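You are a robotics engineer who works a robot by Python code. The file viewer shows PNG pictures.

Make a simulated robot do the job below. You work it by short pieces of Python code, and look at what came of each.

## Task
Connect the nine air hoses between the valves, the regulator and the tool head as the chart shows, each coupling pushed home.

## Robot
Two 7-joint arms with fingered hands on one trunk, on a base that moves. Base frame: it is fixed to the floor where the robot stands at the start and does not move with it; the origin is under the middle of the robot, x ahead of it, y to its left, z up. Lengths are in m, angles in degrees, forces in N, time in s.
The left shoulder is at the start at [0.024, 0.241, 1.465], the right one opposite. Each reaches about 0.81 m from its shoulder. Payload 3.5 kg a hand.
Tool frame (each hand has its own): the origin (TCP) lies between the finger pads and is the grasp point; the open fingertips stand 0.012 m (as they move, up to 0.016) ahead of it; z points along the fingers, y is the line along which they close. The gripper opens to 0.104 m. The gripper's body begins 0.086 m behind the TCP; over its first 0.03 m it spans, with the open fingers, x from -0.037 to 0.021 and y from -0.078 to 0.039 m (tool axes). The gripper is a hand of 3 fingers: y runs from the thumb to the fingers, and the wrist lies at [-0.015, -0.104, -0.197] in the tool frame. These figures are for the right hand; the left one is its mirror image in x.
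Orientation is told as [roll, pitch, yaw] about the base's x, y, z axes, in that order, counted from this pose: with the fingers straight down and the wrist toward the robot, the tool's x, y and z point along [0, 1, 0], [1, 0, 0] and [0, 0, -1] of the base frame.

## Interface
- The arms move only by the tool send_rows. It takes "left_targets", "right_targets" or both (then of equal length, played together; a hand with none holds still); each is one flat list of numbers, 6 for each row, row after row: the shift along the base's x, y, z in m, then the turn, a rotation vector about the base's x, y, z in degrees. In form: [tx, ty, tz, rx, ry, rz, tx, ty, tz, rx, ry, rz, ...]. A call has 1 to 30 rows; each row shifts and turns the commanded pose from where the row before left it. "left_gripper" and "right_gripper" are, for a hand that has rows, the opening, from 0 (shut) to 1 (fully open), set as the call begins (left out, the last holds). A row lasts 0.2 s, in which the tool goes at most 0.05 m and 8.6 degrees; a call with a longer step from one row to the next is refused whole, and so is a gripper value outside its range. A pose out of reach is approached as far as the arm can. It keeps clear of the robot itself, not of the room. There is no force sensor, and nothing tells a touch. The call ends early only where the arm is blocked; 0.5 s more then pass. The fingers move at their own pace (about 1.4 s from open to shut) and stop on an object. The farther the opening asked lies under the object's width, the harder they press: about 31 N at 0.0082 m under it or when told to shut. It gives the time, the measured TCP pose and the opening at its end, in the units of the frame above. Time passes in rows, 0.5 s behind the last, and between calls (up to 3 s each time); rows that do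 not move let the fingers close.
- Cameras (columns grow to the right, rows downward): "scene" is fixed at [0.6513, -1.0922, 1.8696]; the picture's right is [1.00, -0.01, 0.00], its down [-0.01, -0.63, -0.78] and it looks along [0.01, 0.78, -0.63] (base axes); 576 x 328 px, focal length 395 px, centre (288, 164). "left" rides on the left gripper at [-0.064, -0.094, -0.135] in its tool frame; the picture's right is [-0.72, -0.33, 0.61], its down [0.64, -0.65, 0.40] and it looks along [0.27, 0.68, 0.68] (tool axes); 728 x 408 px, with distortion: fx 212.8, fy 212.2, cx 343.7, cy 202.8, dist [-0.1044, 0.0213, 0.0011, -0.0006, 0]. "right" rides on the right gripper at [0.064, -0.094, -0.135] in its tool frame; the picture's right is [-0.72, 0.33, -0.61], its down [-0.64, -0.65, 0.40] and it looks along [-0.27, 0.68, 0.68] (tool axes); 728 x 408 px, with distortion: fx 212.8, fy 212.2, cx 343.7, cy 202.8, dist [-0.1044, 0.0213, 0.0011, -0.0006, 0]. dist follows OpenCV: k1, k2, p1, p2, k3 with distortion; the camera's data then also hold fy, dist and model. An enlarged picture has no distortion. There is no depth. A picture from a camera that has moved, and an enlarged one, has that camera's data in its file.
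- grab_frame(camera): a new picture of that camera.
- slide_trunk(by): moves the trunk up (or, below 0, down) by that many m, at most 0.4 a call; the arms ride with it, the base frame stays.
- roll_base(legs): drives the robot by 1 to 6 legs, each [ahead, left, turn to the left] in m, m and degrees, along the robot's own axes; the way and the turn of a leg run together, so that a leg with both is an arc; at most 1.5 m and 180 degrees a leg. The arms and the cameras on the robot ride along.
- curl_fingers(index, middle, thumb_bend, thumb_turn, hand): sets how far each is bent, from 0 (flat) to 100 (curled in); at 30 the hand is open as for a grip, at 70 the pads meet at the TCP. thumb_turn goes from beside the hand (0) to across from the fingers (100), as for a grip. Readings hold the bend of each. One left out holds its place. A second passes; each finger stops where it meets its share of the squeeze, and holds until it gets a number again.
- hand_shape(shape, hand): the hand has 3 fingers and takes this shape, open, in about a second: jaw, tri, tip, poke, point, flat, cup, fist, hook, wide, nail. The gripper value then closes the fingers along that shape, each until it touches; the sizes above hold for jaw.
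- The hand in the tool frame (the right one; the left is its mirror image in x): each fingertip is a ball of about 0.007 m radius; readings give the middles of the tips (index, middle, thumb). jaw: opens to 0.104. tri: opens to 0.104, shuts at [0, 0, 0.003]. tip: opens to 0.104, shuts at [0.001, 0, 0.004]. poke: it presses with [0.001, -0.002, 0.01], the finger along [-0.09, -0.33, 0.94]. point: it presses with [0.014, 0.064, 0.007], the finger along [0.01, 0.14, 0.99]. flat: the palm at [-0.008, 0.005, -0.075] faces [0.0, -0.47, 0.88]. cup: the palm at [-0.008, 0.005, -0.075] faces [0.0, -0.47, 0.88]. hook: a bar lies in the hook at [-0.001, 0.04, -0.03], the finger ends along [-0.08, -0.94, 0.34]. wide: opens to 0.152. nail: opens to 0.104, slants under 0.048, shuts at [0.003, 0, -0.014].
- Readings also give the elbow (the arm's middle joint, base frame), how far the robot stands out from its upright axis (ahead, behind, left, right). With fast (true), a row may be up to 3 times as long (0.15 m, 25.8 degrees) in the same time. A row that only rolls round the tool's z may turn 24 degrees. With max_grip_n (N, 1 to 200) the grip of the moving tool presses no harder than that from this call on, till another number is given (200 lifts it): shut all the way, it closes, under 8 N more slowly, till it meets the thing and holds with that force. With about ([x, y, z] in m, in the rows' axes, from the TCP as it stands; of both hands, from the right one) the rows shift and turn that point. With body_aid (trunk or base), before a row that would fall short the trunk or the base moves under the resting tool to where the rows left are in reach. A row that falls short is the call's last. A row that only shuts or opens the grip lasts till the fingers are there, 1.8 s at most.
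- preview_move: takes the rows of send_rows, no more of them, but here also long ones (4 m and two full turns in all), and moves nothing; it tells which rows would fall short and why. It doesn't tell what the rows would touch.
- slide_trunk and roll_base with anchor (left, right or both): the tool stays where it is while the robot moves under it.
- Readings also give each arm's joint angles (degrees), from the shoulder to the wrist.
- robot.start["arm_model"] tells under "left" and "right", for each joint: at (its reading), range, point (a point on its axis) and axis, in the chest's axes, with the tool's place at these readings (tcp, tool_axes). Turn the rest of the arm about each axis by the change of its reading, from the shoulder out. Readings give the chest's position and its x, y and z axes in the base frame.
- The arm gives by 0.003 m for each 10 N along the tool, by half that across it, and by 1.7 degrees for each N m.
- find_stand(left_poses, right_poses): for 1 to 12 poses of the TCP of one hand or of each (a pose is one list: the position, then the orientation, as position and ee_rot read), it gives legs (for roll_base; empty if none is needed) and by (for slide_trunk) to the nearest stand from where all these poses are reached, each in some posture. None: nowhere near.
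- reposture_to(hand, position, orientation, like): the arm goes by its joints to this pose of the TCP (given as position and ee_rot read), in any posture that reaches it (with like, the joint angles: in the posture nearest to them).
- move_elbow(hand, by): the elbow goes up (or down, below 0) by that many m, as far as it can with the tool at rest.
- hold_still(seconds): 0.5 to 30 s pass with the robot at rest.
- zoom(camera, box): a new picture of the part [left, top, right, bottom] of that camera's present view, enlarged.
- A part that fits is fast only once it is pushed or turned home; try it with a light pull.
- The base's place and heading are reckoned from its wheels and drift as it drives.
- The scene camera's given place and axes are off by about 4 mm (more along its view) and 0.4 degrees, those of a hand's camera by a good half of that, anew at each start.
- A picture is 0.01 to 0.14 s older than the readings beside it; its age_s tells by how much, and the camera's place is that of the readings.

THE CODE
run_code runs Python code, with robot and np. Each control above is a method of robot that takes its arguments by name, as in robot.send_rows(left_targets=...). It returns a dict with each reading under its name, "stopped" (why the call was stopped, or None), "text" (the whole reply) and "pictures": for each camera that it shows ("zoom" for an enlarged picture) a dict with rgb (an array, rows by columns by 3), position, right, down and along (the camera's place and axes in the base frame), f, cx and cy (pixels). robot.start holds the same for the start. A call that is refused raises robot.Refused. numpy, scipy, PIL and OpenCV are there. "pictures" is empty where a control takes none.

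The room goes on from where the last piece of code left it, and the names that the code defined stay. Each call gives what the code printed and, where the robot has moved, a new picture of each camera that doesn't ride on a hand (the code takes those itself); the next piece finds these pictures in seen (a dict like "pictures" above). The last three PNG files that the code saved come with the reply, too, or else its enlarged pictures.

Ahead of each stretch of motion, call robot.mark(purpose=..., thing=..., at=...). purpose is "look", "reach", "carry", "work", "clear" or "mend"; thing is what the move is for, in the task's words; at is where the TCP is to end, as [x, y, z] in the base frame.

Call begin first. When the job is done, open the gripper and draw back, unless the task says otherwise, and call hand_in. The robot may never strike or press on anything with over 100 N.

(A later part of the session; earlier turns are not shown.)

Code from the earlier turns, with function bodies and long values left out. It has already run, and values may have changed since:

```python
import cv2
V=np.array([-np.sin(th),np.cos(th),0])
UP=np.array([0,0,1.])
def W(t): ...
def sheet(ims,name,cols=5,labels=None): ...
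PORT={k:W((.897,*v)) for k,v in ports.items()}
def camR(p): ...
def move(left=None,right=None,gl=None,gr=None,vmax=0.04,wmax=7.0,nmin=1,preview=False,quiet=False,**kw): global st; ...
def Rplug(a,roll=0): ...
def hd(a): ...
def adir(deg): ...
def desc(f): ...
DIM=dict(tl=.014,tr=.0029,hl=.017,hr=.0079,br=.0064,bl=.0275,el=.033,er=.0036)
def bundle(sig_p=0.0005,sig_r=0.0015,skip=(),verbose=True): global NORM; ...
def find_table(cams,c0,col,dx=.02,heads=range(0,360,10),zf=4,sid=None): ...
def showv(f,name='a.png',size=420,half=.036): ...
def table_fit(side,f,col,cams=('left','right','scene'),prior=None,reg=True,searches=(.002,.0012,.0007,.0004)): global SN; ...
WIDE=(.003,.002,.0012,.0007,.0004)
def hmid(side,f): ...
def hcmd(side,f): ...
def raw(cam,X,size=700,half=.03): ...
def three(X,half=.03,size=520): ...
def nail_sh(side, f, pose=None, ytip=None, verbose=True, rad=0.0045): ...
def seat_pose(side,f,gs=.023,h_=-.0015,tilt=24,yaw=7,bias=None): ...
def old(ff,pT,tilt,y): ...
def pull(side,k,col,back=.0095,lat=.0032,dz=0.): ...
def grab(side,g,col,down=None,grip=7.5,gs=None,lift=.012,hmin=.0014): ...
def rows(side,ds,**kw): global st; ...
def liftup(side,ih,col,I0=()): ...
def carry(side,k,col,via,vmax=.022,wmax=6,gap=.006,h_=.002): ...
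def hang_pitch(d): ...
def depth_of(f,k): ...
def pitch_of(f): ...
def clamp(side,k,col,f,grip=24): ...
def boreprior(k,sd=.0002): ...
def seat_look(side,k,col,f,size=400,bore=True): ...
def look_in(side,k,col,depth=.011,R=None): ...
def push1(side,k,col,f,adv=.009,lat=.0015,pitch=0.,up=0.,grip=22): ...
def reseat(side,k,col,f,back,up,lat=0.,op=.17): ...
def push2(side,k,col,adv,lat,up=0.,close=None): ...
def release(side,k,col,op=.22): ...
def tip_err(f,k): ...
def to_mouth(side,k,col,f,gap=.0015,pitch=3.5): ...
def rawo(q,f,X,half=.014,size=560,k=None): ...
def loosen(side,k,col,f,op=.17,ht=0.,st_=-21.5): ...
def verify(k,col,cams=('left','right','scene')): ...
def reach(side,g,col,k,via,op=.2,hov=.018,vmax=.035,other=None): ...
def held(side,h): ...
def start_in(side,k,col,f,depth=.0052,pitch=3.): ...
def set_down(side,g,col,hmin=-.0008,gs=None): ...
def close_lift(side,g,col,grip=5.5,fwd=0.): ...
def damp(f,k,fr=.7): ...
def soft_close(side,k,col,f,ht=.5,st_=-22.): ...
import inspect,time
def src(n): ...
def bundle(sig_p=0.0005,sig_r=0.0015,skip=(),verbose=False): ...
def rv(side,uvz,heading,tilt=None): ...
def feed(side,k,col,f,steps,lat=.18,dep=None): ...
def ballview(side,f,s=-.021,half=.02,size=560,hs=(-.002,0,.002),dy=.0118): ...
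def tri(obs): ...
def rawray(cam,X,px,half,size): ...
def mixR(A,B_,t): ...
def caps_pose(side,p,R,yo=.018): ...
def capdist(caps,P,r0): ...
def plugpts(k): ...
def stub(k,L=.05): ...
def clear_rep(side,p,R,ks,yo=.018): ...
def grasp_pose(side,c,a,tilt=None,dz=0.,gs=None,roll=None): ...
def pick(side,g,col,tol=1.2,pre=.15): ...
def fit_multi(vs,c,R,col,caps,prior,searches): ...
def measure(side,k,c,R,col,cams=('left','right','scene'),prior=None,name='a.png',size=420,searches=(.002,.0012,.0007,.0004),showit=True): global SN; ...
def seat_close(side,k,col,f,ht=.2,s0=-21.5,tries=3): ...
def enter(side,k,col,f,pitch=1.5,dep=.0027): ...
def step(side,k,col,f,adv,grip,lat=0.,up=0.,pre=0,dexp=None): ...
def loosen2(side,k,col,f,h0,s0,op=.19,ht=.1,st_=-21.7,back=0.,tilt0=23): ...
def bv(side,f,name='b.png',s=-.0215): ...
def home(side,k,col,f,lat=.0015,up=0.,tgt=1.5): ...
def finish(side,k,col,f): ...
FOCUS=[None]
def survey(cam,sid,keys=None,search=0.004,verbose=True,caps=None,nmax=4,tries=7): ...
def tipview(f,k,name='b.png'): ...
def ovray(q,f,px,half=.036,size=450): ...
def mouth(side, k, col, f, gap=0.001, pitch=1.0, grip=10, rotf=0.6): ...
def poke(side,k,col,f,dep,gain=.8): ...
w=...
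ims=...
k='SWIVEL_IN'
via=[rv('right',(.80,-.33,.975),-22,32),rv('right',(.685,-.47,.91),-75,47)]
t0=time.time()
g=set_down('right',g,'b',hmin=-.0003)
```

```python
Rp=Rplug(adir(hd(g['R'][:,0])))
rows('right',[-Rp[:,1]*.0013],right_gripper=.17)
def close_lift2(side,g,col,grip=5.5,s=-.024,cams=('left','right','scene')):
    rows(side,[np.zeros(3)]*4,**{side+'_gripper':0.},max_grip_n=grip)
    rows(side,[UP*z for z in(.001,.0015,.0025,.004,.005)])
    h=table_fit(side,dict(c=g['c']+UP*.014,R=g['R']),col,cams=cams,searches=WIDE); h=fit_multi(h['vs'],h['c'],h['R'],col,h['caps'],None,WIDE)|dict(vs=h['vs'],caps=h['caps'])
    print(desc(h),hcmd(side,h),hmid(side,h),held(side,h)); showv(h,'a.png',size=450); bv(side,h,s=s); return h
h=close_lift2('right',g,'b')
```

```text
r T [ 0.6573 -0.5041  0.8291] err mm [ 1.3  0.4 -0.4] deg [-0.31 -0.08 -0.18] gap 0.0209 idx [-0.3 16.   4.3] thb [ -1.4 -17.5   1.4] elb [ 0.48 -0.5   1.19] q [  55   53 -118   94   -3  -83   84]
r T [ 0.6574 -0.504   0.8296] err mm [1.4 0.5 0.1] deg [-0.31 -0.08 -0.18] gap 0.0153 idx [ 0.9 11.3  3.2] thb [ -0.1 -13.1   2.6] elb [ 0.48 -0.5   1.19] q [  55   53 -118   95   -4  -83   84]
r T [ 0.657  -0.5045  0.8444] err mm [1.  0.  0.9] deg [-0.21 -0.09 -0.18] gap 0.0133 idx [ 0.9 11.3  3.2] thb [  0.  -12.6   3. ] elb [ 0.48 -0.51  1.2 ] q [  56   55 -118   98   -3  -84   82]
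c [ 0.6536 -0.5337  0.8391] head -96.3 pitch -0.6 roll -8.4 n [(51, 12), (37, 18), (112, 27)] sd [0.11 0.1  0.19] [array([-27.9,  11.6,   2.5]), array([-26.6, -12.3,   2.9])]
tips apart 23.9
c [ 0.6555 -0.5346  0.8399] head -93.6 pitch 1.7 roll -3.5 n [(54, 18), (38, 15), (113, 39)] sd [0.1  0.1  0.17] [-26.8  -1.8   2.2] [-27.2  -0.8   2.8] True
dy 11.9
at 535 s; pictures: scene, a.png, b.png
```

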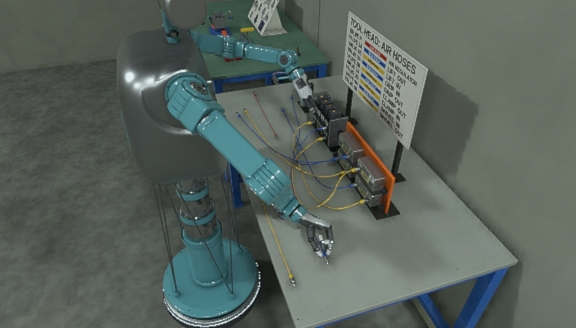

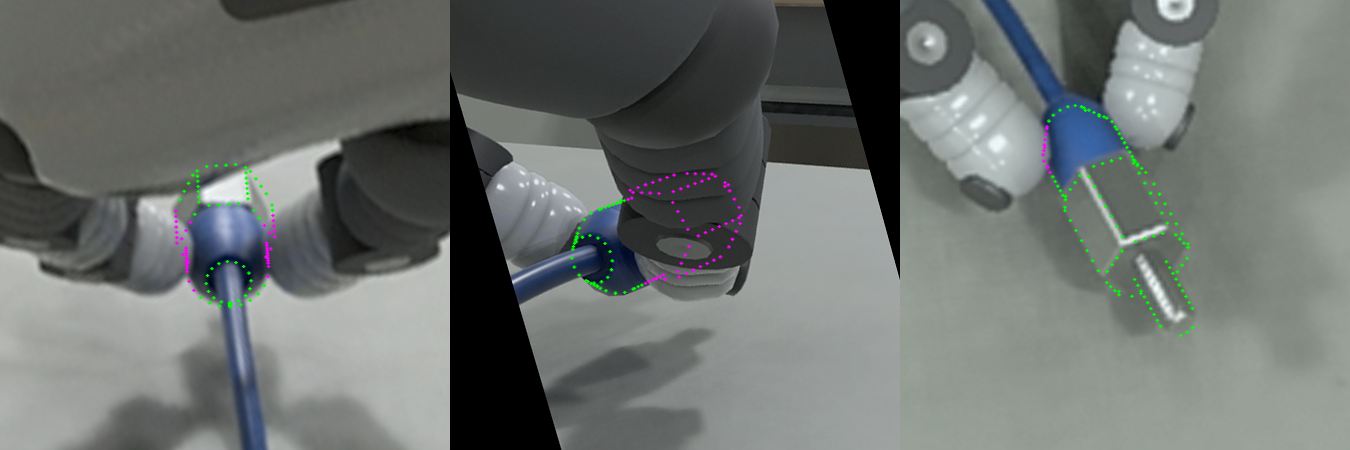

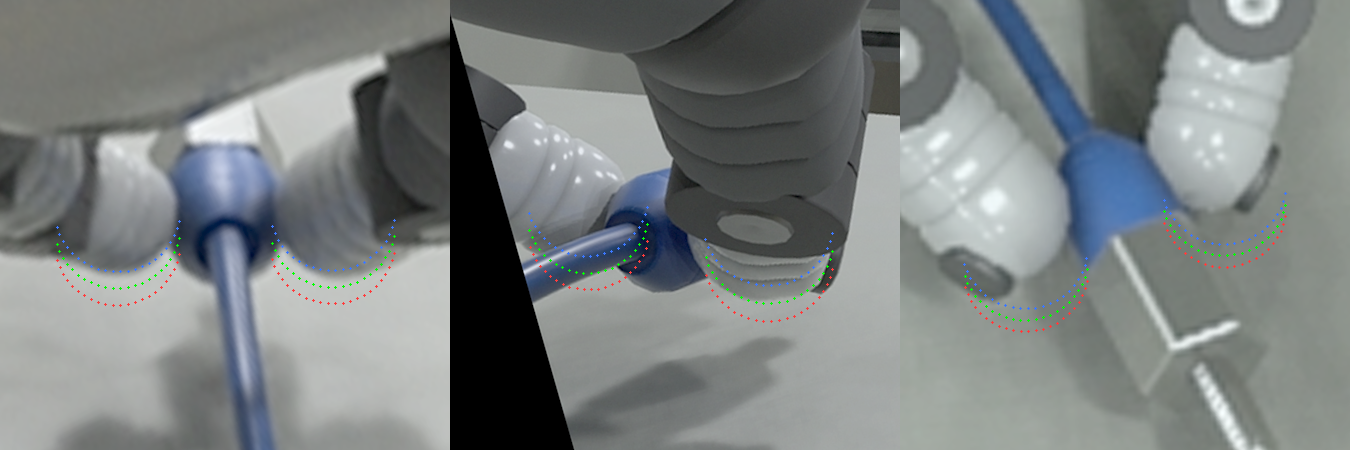

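```python
t0=time.time(); FOCUS[0]=k; GS=.0255
via=[rv('right',(.658,-.485,.875),-84),rv('right',(.69,-.425,.915),-52),rv('right',(.765,-.36,.94),-18),rv('right',(.812,-.343,.942),-4)]
f=carry('right',k,'b',via,vmax=.016,wmax=4.5,h_=.001,gap=.0065); print(held('right',None),time.time()-t0); _=bv('right',f,s=-.024); GS=.024
```

```text
r T [ 0.8452 -0.3389  0.9411] err mm [-0.5  0.4  0.7] deg [-0.1  -0.1  -0.07] gap 0.0136 idx [ 0.9 12.5  3.8] thb [ -0.1 -11.9   2.3] elb [ 0.53 -0.5   1.29] q [  86   54 -133   81 -128  -22  148]
SWIVEL_IN: tip gap 5.1 lateral 1.01 up 3.46 (sd 0.15 0.09) yaw -0.5 pitch 4.6 n [(84, 54), (31, 10), (86, 60)]
[-27.8  -0.5   1.5] [-27.   -1.4   0.8]
nail offset (x,z) -2.2 -0.4 score 398 -> pad s -26.7 h 2.7
tips apart 24.5
True 60.67702531814575
dy 13.3
at 540 s; pictures: scene, a.png, b.png
```

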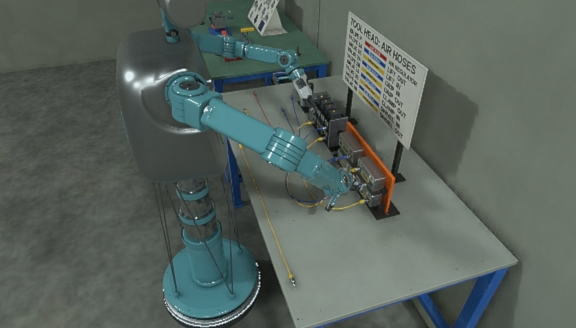

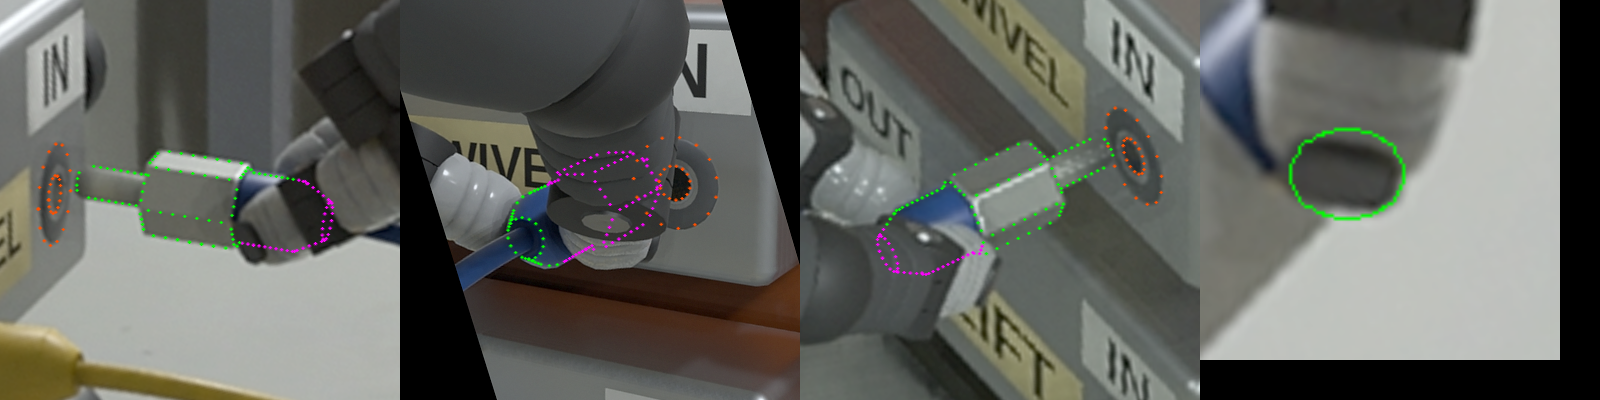

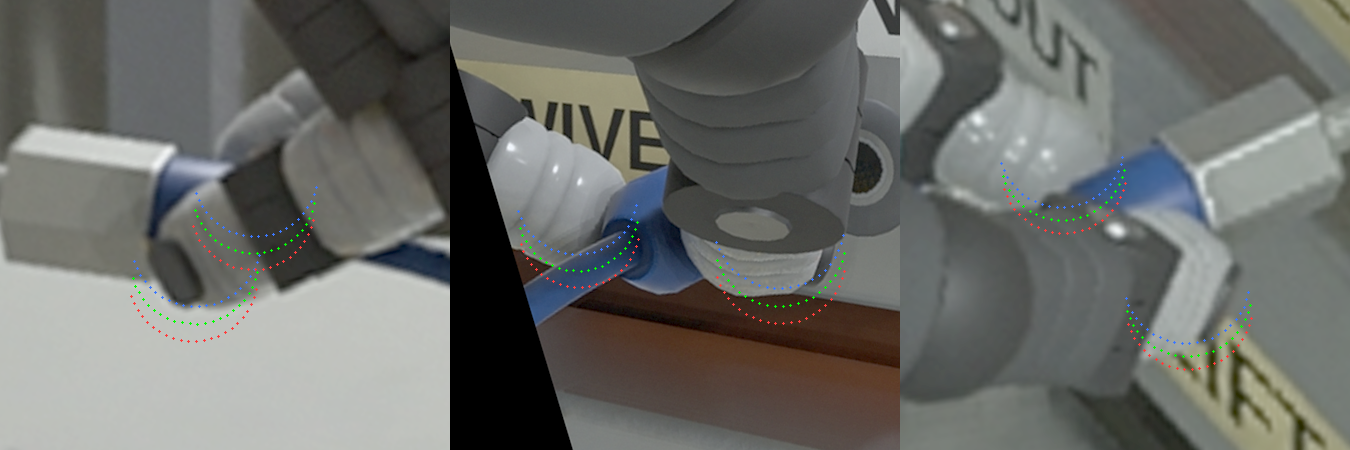

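```python
t0=time.time()
f=mouth('right',k,'b',f,pitch=0.); print(held('right',None),time.time()-t0)
```

```text
r T [ 0.85   -0.3405  0.9404] err mm [0.1 0.1 0.1] deg [-0.12 -0.06 -0.26] gap 0.0121 idx [ 0.8 10.6  4.2] thb [ -0.1 -11.9   2.3] elb [ 0.54 -0.49  1.3 ] q [  91   50 -140   78 -131  -24  158]
SWIVEL_IN: tip gap 1.3 lateral -0.57 up -0.96 (sd 0.15 0.09) yaw 0.2 pitch -0.0 n [(79, 52), (32, 9), (75, 58)]
[-26.7  -0.3   1.1] [-26.7  -0.5   1.6]
nail offset (x,z) -0.8 -0.4 score 399 -> pad s -26.6 h 1.9
dy 11.8
tips apart 22.6
True 46.07293677330017
at 541 s; pictures: scene, a.png, b.png
```

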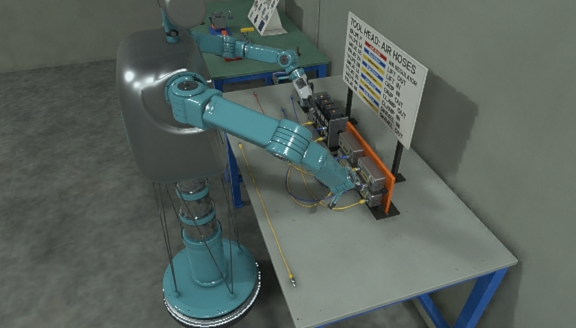

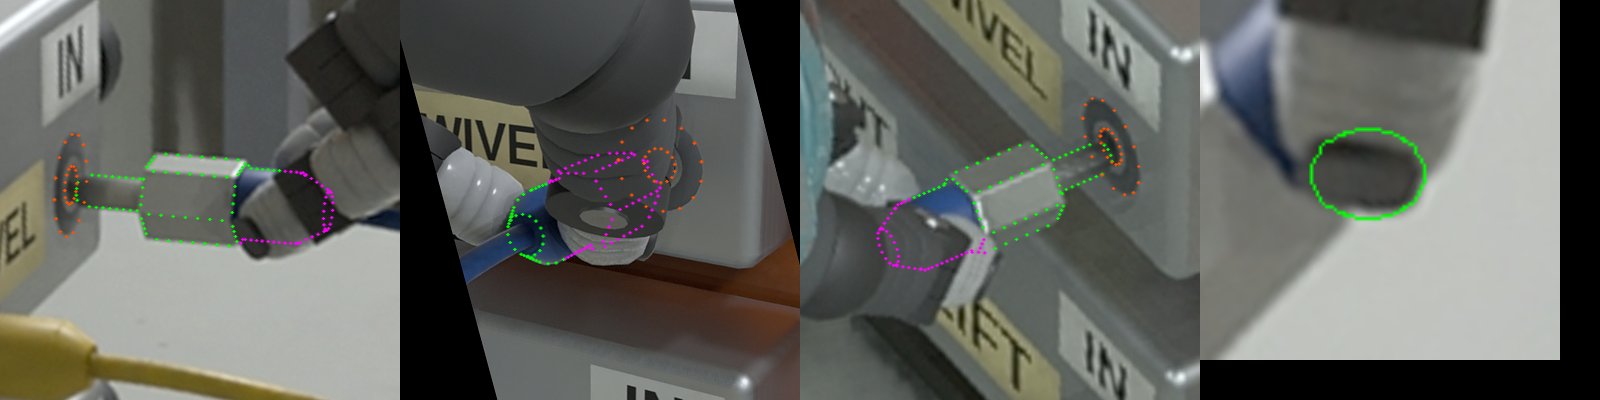

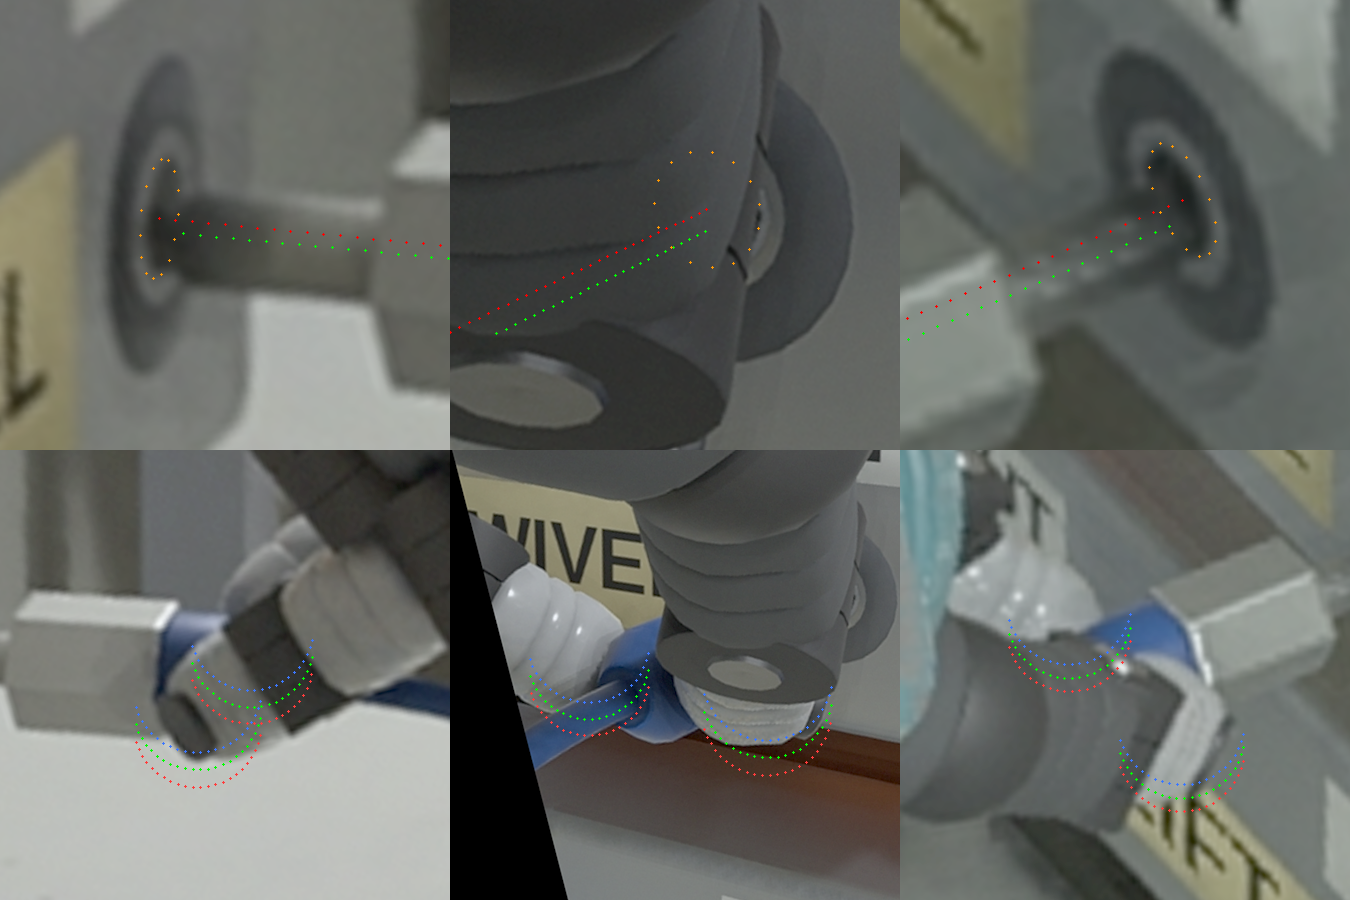

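```python
t0=time.time()
f=poke('right',k,'b',f,.0015); print(time.time()-t0)
```

```text
r T [ 0.8542 -0.3395  0.9405] err mm [ 1.5  0.6 -0.6] deg [-0.12  0.04 -0.26] gap 0.0112 idx [ 0.8 10.6  4.2] thb [ -0.1 -12.3   1.6] elb [ 0.54 -0.49  1.3 ] q [  91   49 -141   77 -131  -24  159]
SWIVEL_IN: tip gap -1.7 lateral -0.51 up 0.67 (sd 0.15 0.10) yaw -0.0 pitch 3.0 n [(70, 47), (33, 15), (73, 58)]
[-25.9   1.1   1.9] [-26.8  -0.3   2.9]
nail offset (x,z) 0.0 -1.4 score 424 -> pad s -26.7 h 2.6
dy 11.8
tips apart 23.1
True
35.45764684677124
at 542 s; pictures: scene, a.png, b.png
```

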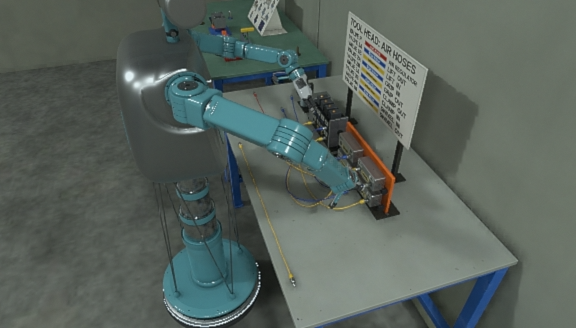

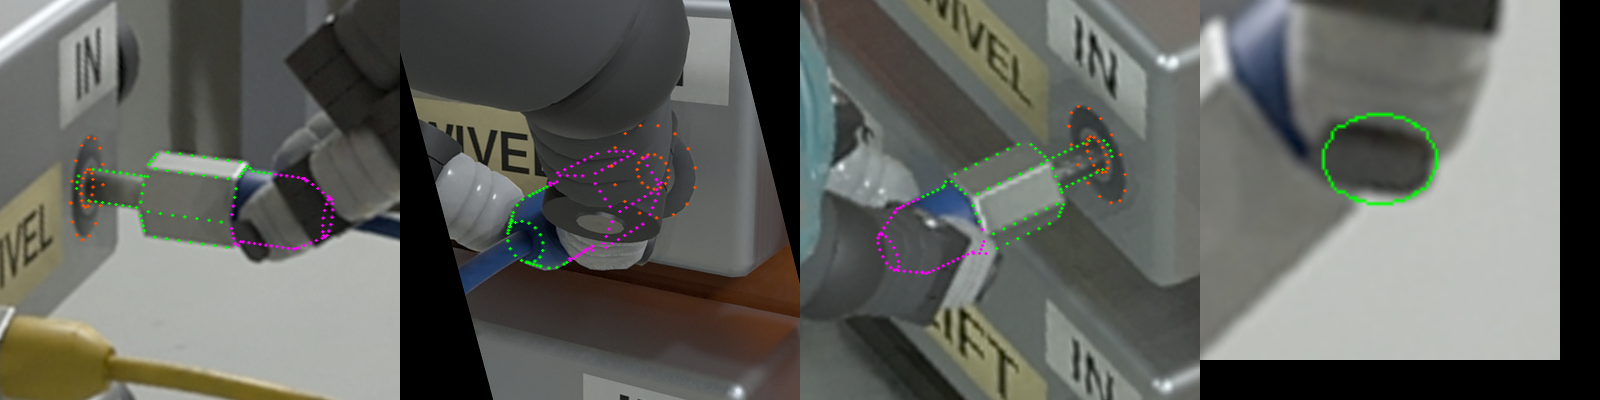

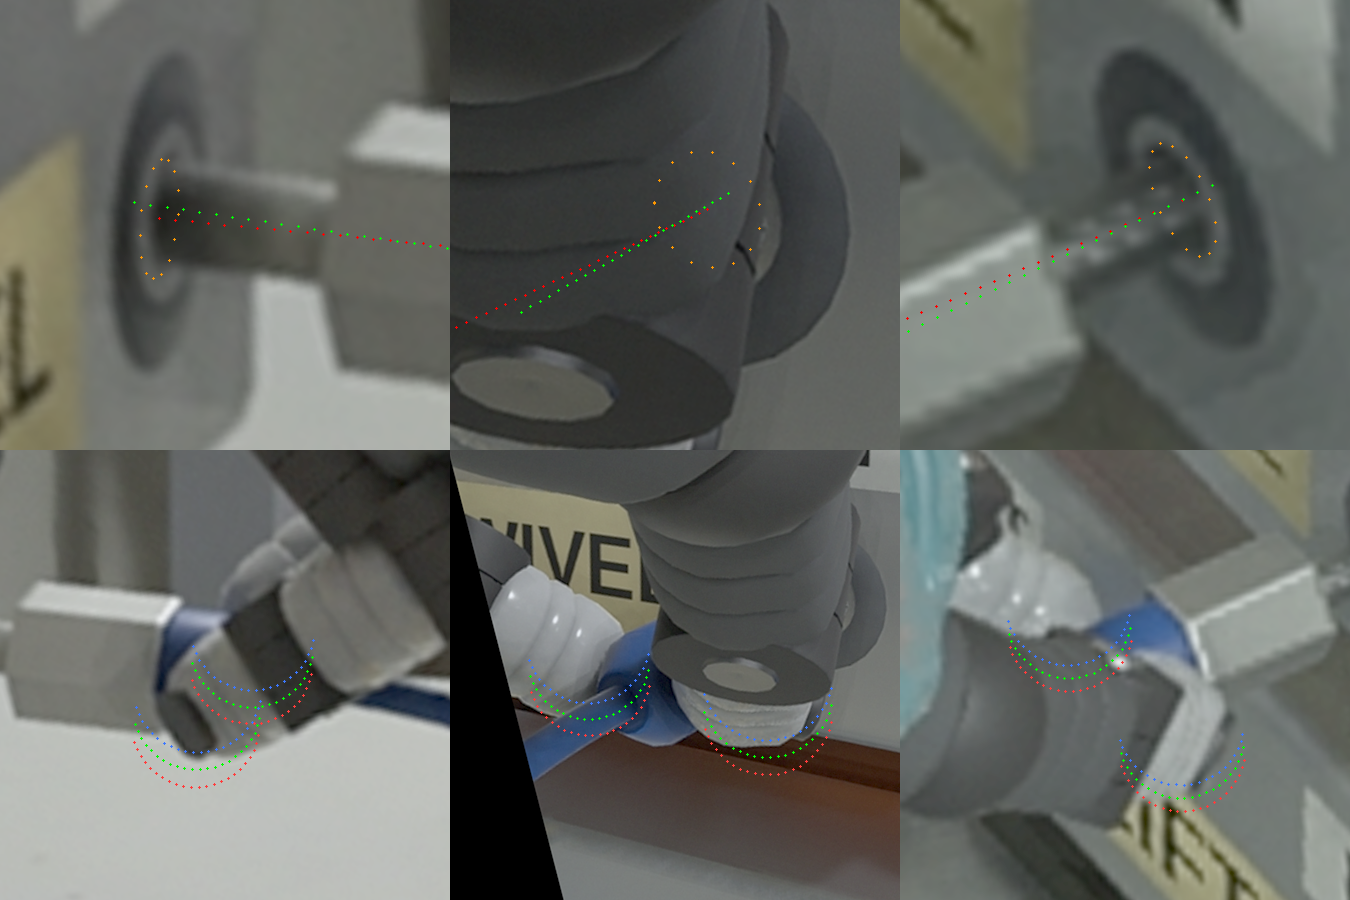

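```python
def seal(side,k,col,f,extra=.0035,grip=16,pt=-.3):
    d=depth_of(f,k); m=1 if side=='right' else -1; arm=.014-hmid(side,f)[0]/1000-.002
    up=np.radians(pitch_of(f)-pt)*arm; y_=np.radians((hd(f['R'][:,0])-hd(NORM)+180)%360-180); lt=y_*arm*.5
    a=max(.003-d,0); print('up %.1f lat %.1f'%(up*1000,lt*1000))
    rows(side,[NORM*a*.7+(UP*up+V*lt)*.4,NORM*a*.3+(UP*up+V*lt)*.6])
    dd=(NORM*extra-V*m*extra*.15+UP*.0002)/2
    rows(side,[np.zeros(3),dd,dd],**{side+'_gripper':0.},max_grip_n=grip)
    f=seat_look(side,k,col,dict(c=PORT[k]+NORM*(.005-DIM['tl']),R=Rplug(NORM,np.arctan2(f['R'][2,1],f['R'][2,2])))); bv(side,f,s=-.023); print('depth %.1f'%(depth_of(f,k)*1000),held(side,None)); return f
t0=time.time()
f=seal('right',k,'b',f); print(time.time()-t0)
```

```text
up 2.2 lat -0.0
r T [ 0.8541 -0.3407  0.9433] err mm [ 0.  -0.6  0. ] deg [-0.22 -0.06 -0.26] gap 0.0112 idx [ 0.8 10.6  4.2] thb [ -0.1 -12.3   1.6] elb [ 0.54 -0.49  1.3 ] q [  91   49 -141   77 -131  -24  159]
r T [ 0.8581 -0.3415  0.9439] err mm [ 0.6 -0.9  0.4] deg [-0.12  0.04 -0.26] gap 0.0111 idx [1.  9.6 2.8] thb [ -0.3 -11.2   1.8] elb [ 0.55 -0.48  1.31] q [  92   49 -142   77 -131  -25  160]
SWIVEL_IN: tip gap -3.6 lateral 0.08 up 0.32 (sd 0.13 0.09) yaw 2.5 pitch -2.2 n [(68, 40), (40, 14), (64, 50)]
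[-23.6  -0.2   3.4] [-24.1   0.3   2.1]
nail offset (x,z) 0.4 -1.8 score 430 -> pad s -24.8 h 2.7
dy 11.8
tips apart 20.9
depth 3.6 True
38.60497260093689
at 543 s; pictures: scene, a.png, b.png
```

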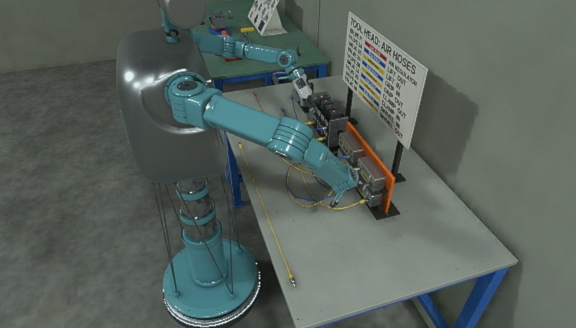

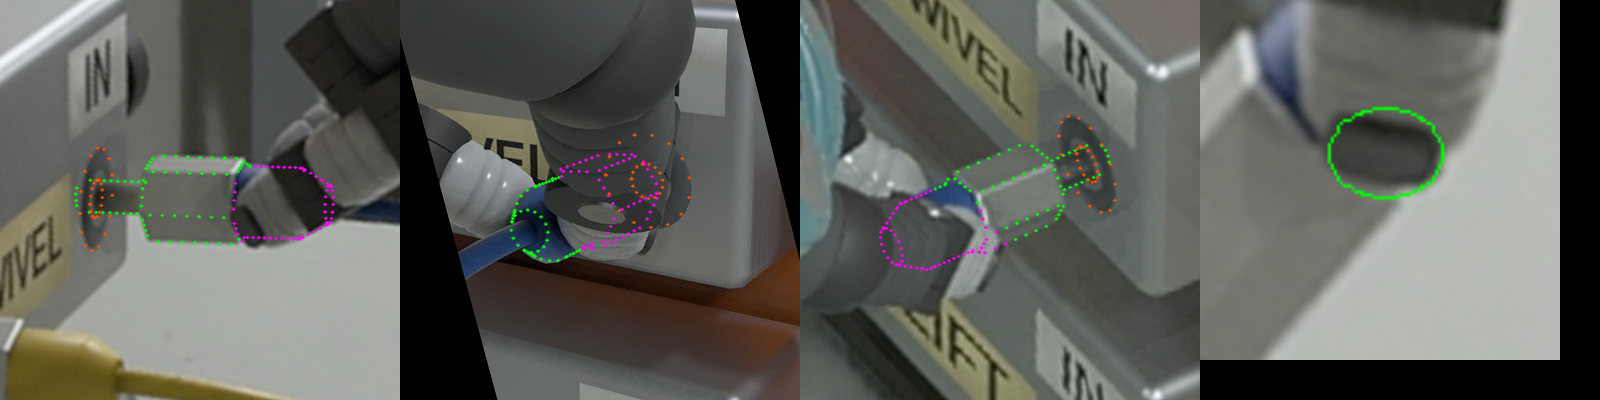

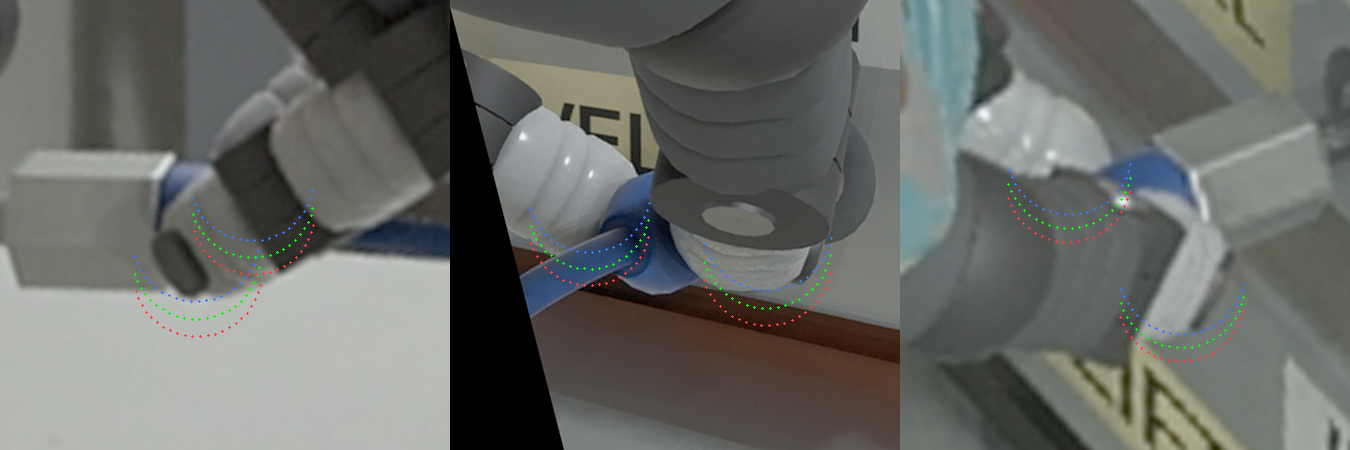

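```python
def align_step(side,k,col,f,adv,gain=.85,pt=0.,dexp=None):
    m=1 if side=='right' else -1; d=depth_of(f,k); arm=.014-hmid(side,f)[0]/1000-d*.6
    up=np.radians(pitch_of(f)-pt)*arm*gain; y_=np.radians((hd(f['R'][:,0])-hd(NORM)+180)%360-180); lt=y_*arm*gain*.8
    print('up %.1f lat %.1f'%(up*1000,lt*1000)); n=max(1,int(np.ceil(adv/.0025)))
    rows(side,[UP*up+V*lt]+[(NORM-V*m*.12)*adv/n]*n)
    f=seat_look(side,k,col,dict(c=PORT[k]+NORM*((dexp or d+adv*.7)-DIM['tl']),R=Rplug(NORM,np.arctan2(f['R'][2,1],f['R'][2,2])))); bv(side,f,s=-.023); print('depth %.1f'%(depth_of(f,k)*1000),held(side,None)); return f
t0=time.time()
f=align_step('right',k,'b',f,.0016); print(time.time()-t0)
```

```text
up -1.2 lat 1.0
r T [ 0.8573 -0.3414  0.9421] err mm [-1.8 -1.6 -0.2] deg [-0.12  0.04 -0.26] gap 0.0104 idx [1.  9.6 2.8] thb [ -0.3 -11.2   1.8] elb [ 0.55 -0.48  1.3 ] q [  91   48 -141   76 -131  -25  160]
SWIVEL_IN: tip gap -4.3 lateral -0.22 up 0.39 (sd 0.14 0.10) yaw 0.6 pitch 0.0 n [(78, 48), (40, 15), (71, 50)]
[-25.2  -1.    0.8] [-23.1   0.1   2.3]
nail offset (x,z) -1.2 -0.8 score 415 -> pad s -24.8 h 2.8
dy 11.8
tips apart 20.9
depth 4.3 True
35.16305422782898
at 544 s; pictures: scene, a.png, b.png
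```

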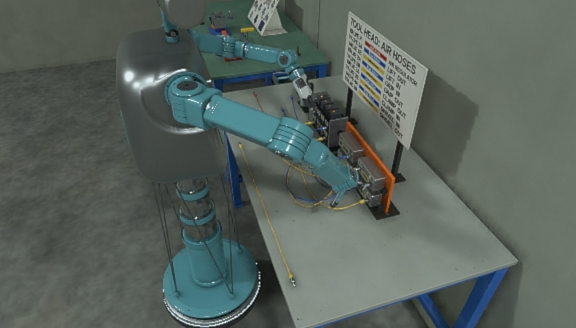

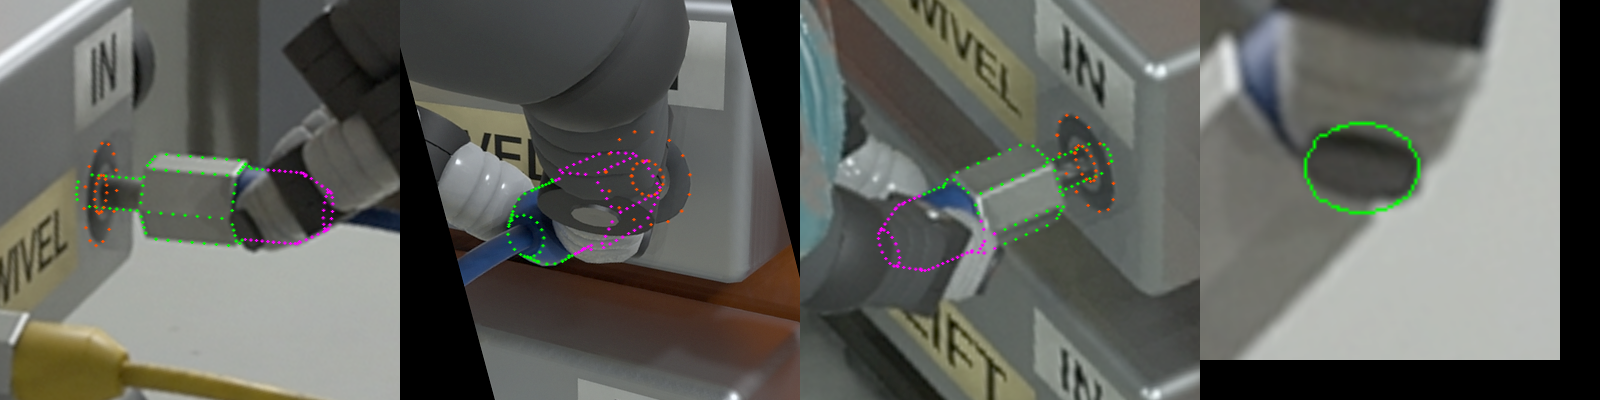

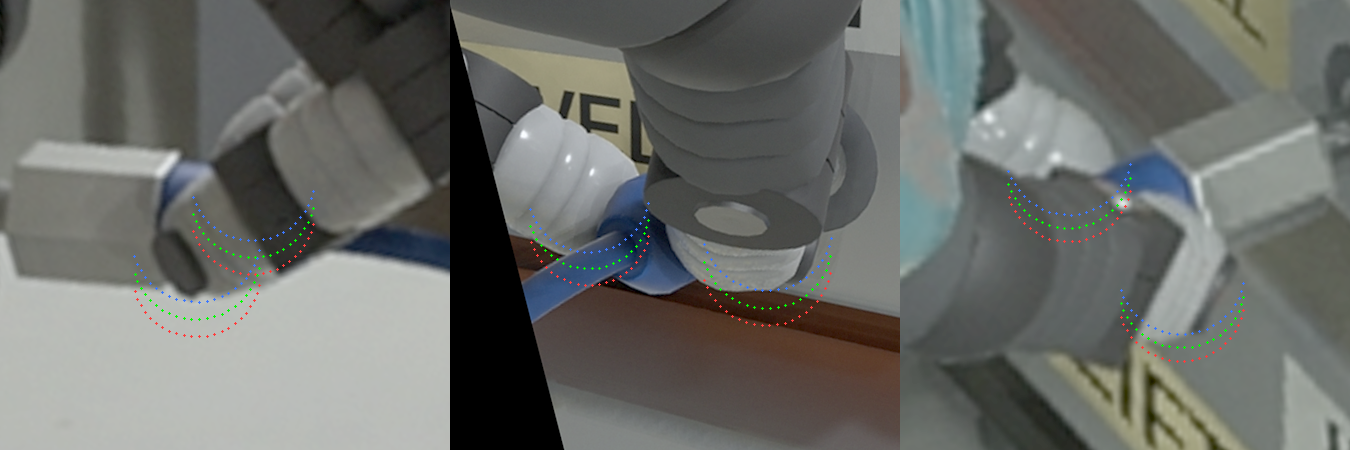

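```python
t0=time.time()
rows('right',[NORM*.0025-V*.0002])
f=seat_look('right',k,'b',dict(c=f['c']+NORM*.002,R=f['R'])); _=bv('right',f,s=-.023); print(held('right',None),time.time()-t0)
```

```text
r T [ 0.86   -0.3381  0.9423] err mm [-1.6  1.9 -0. ] deg [-0.02  0.24 -0.36] gap 0.0105 idx [1.  9.6 2.8] thb [ -0.3 -11.2   1.8] elb [ 0.55 -0.48  1.3 ] q [  91   48 -142   75 -131  -26  160]
SWIVEL_IN: tip gap -7.5 lateral -0.17 up 0.52 (sd 0.16 0.10) yaw -0.6 pitch 1.5 n [(77, 48), (33, 17), (70, 35)]
[-25.2   1.1   2.9] [-23.7  -0.9   3.1]
nail offset (x,z) -1.0 -1.0 score 413 -> pad s -25.9 h 3.9
dy 11.8
tips apart 20.9
True 30.683577060699463
at 545 s; pictures: scene, a.png, b.png
```

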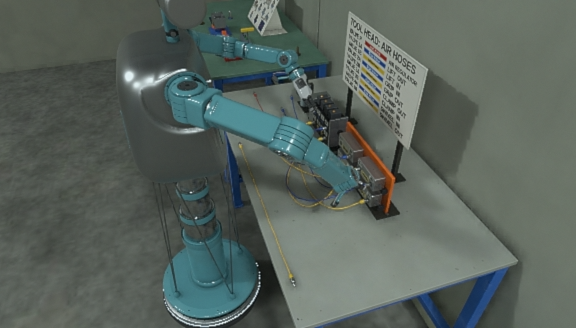

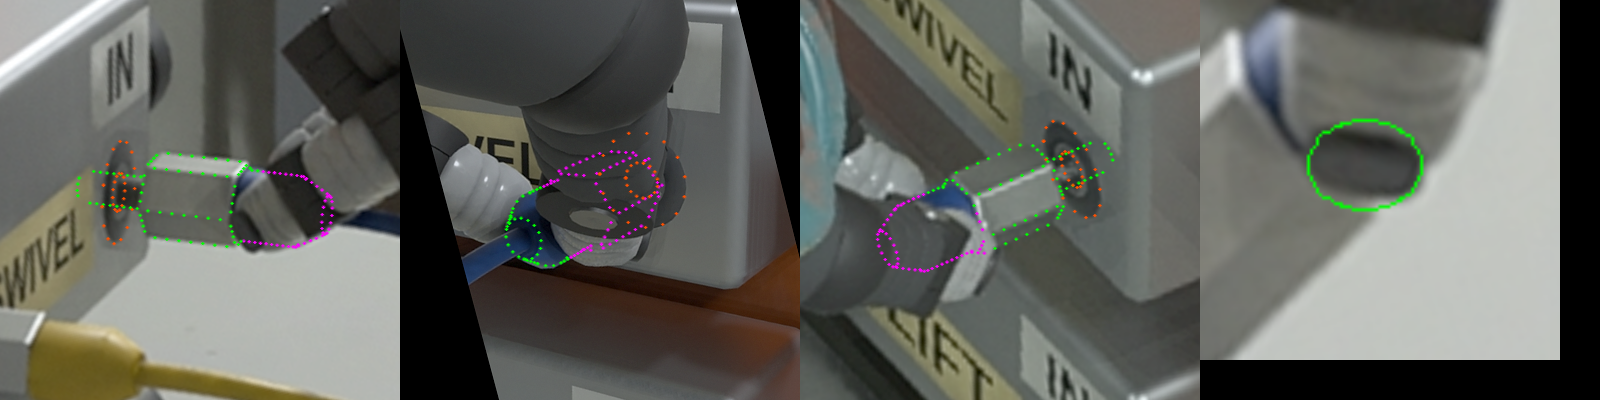

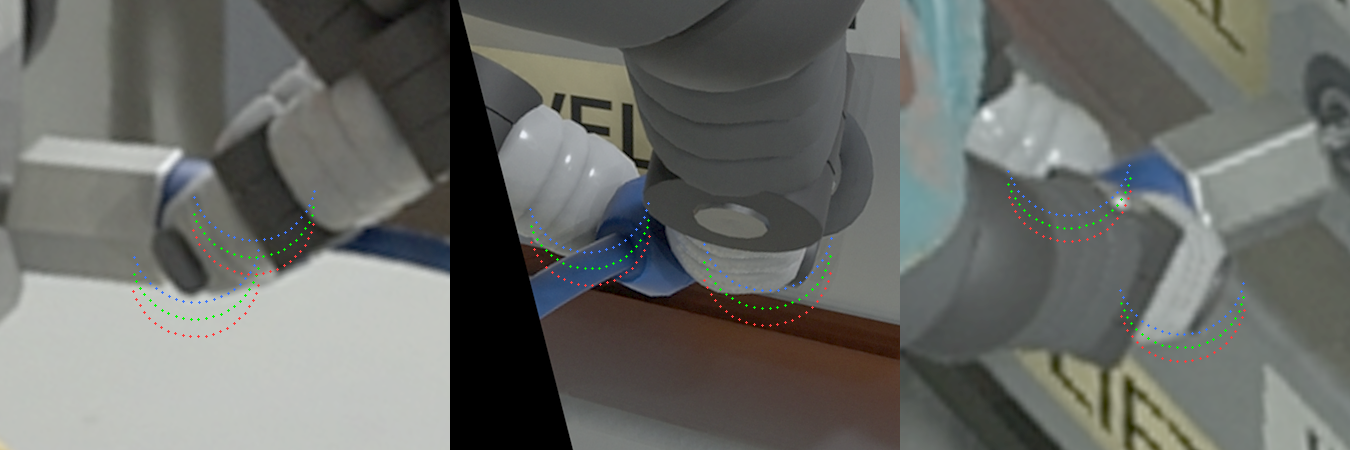

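```python
t0=time.time()
rows('right',[-NORM*.0015],right_gripper=.165,max_grip_n=200)
rows('right',[-UP*.0018+NORM*.0012,-UP*.0018+NORM*.001])
f=seat_look('right',k,'b',f); _=bv('right',f,s=-.022); print(time.time()-t0)
```

```text
r T [ 0.8612 -0.3392  0.9437] err mm [1.1 0.8 1.4] deg [-0.02 -0.06 -0.26] gap 0.0124 idx [ 0.8 12.2  4.2] thb [ -0.4 -13.4   2.9] elb [ 0.55 -0.48  1.3 ] q [  91   48 -142   75 -131  -26  160]
r T [ 0.8633 -0.3412  0.9392] err mm [ 1.  -1.2  0.5] deg [-0.02 -0.06 -0.26] gap 0.0159 idx [ 1.  14.2  3.2] thb [  0.3 -14.5   3.1] elb [ 0.55 -0.48  1.3 ] q [  90   47 -142   74 -131  -26  161]
SWIVEL_IN: tip gap -7.5 lateral 0.04 up 0.98 (sd 0.17 0.10) yaw 1.1 pitch 3.8 n [(66, 35), (50, 18), (69, 28)]
[-22.3  -0.9   0.3] [-23.2   0.1   0.6]
nail offset (x,z) -1.6 0.2 score 463 -> pad s -20.8 h 1.2
dy 15.0
36.652841567993164
at 546 s; pictures: scene, a.png, b.png
```

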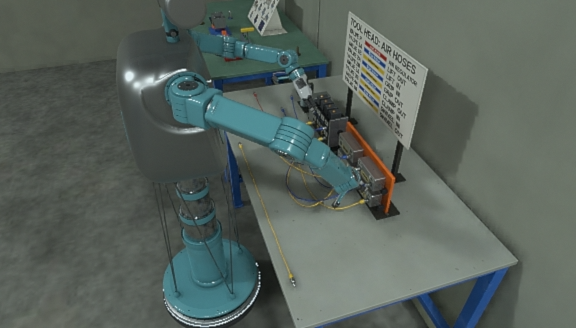

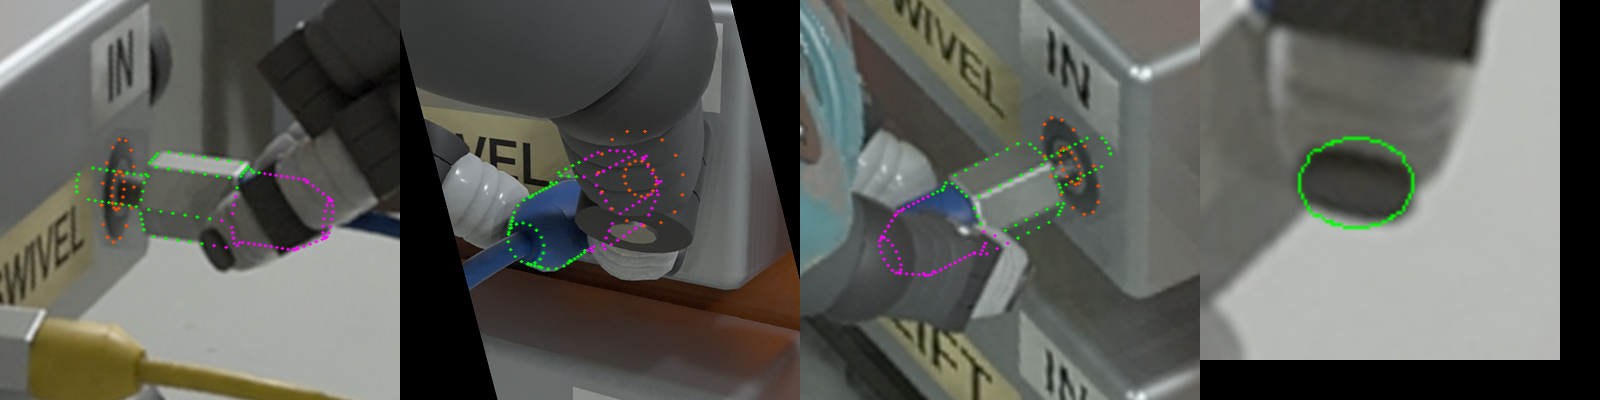

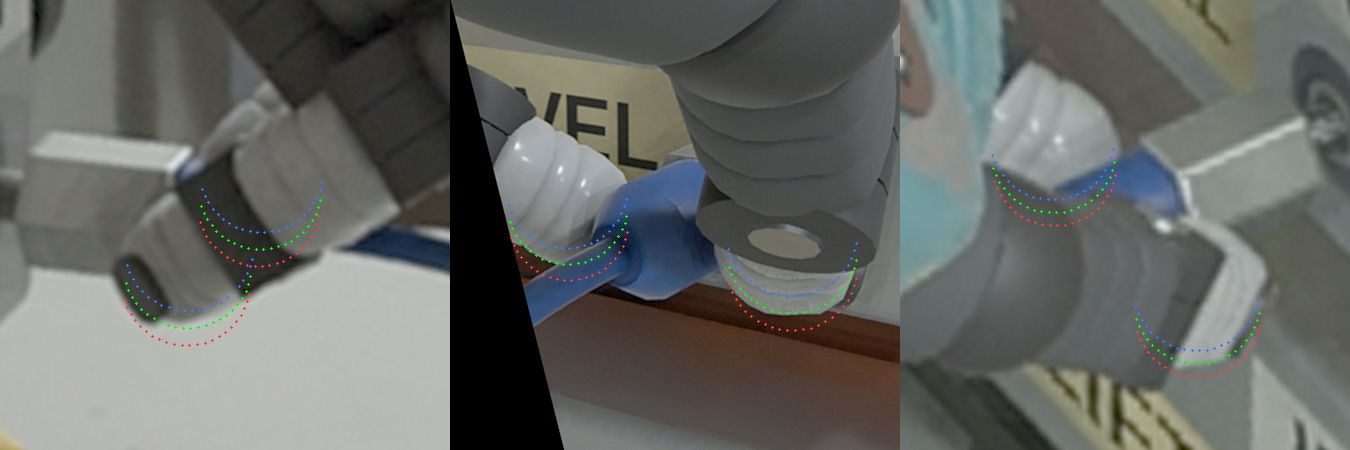

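```python
t0=time.time()
rows('right',[np.zeros(3),np.zeros(3),UP*.0017+V*.0004]+[NORM*.003-V*.0007+UP*.0001]*4,right_gripper=0.,max_grip_n=22)
f=look_in('right',k,'b',.012); _=bv('right',f); print(held('right',None),time.time()-t0)
```

```text
r T [ 0.8678 -0.3415  0.94  ] err mm [-6.5  1.  -0.8] deg [-0.12  0.24  0.34] gap 0.0097 idx [ 1.8 10.3  4. ] thb [  0.8 -10.8   2.1] elb [ 0.56 -0.47  1.3 ] q [  91   45 -143   71 -132  -28  163]
SWIVEL_IN: tip gap -9.8 lateral 0.14 up 0.33 (sd 0.20 0.11) yaw 1.7 pitch 2.1 n [(63, 37), (42, 22), (61, 28)]
[-19.8  -0.9   1.5] [-13.5  -2.4   1.9]
nail offset (x,z) -1.4 -0.2 score 435 -> pad s -19.1 h 1.7
dy 11.8
tips apart 21.2
True 42.671544313430786
at 549 s; pictures: scene, a.png, b.png
```

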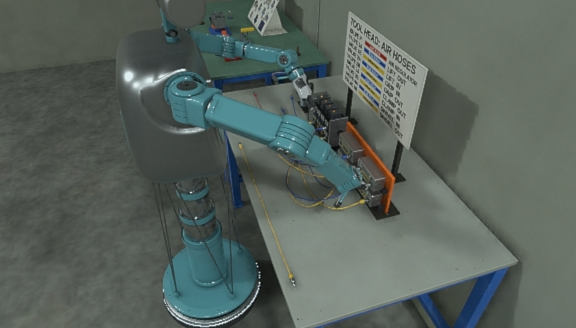

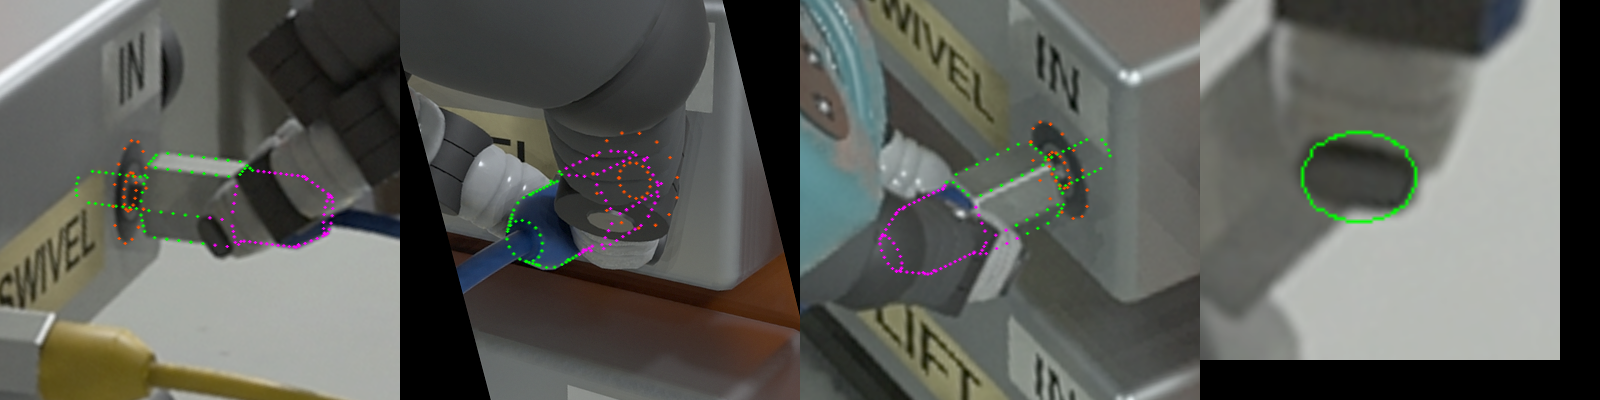

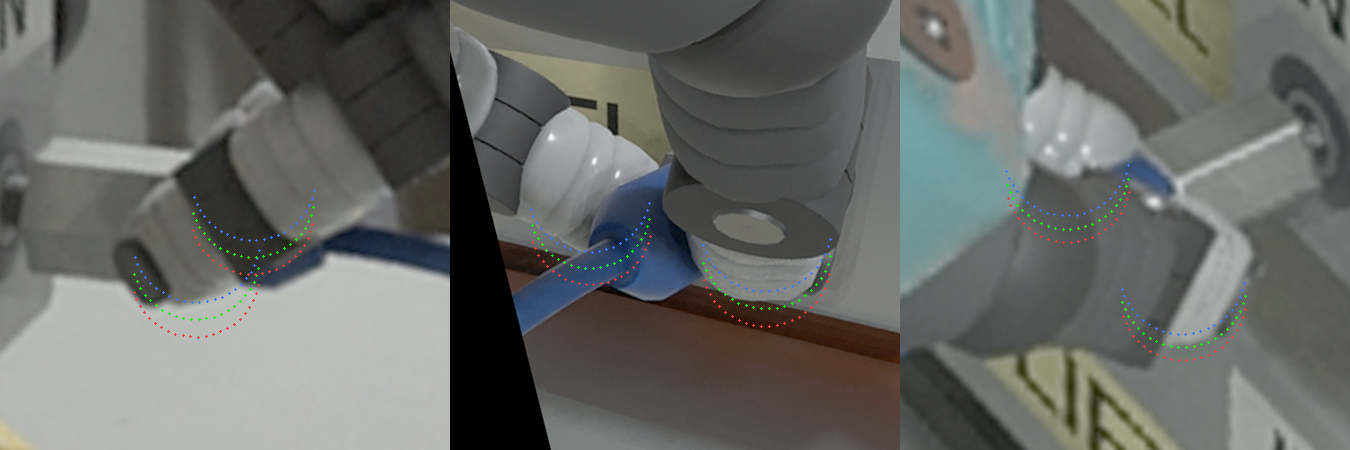

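```python
t0=time.time()
rows('right',[UP*.0012+V*.0006,NORM*.002,NORM*.0018])
f=look_in('right',k,'b',.013); _=bv('right',f); print(held('right',None),time.time()-t0)
```

```text
r T [ 0.8732 -0.3398  0.9409] err mm [-4.9  2.1 -1.1] deg [-0.22  0.14  0.24] gap 0.0089 idx [ 1.8 10.3  4. ] thb [  0.8 -10.8   2.1] elb [ 0.56 -0.47  1.29] q [  90   44 -143   70 -131  -28  164]
SWIVEL_IN: tip gap -13.6 lateral 0.10 up 0.59 (sd 0.23 0.13) yaw 0.9 pitch 2.0 n [(55, 31), (44, 27), (53, 20)]
[-18.3   0.3   1.6] [-13.4  -2.1   2.8]
nail offset (x,z) -0.2 -1.2 score 431 -> pad s -19.3 h 2.1
dy 11.8
tips apart 21.2
True 37.86357355117798
at 550 s; pictures: scene, a.png, b.png
```

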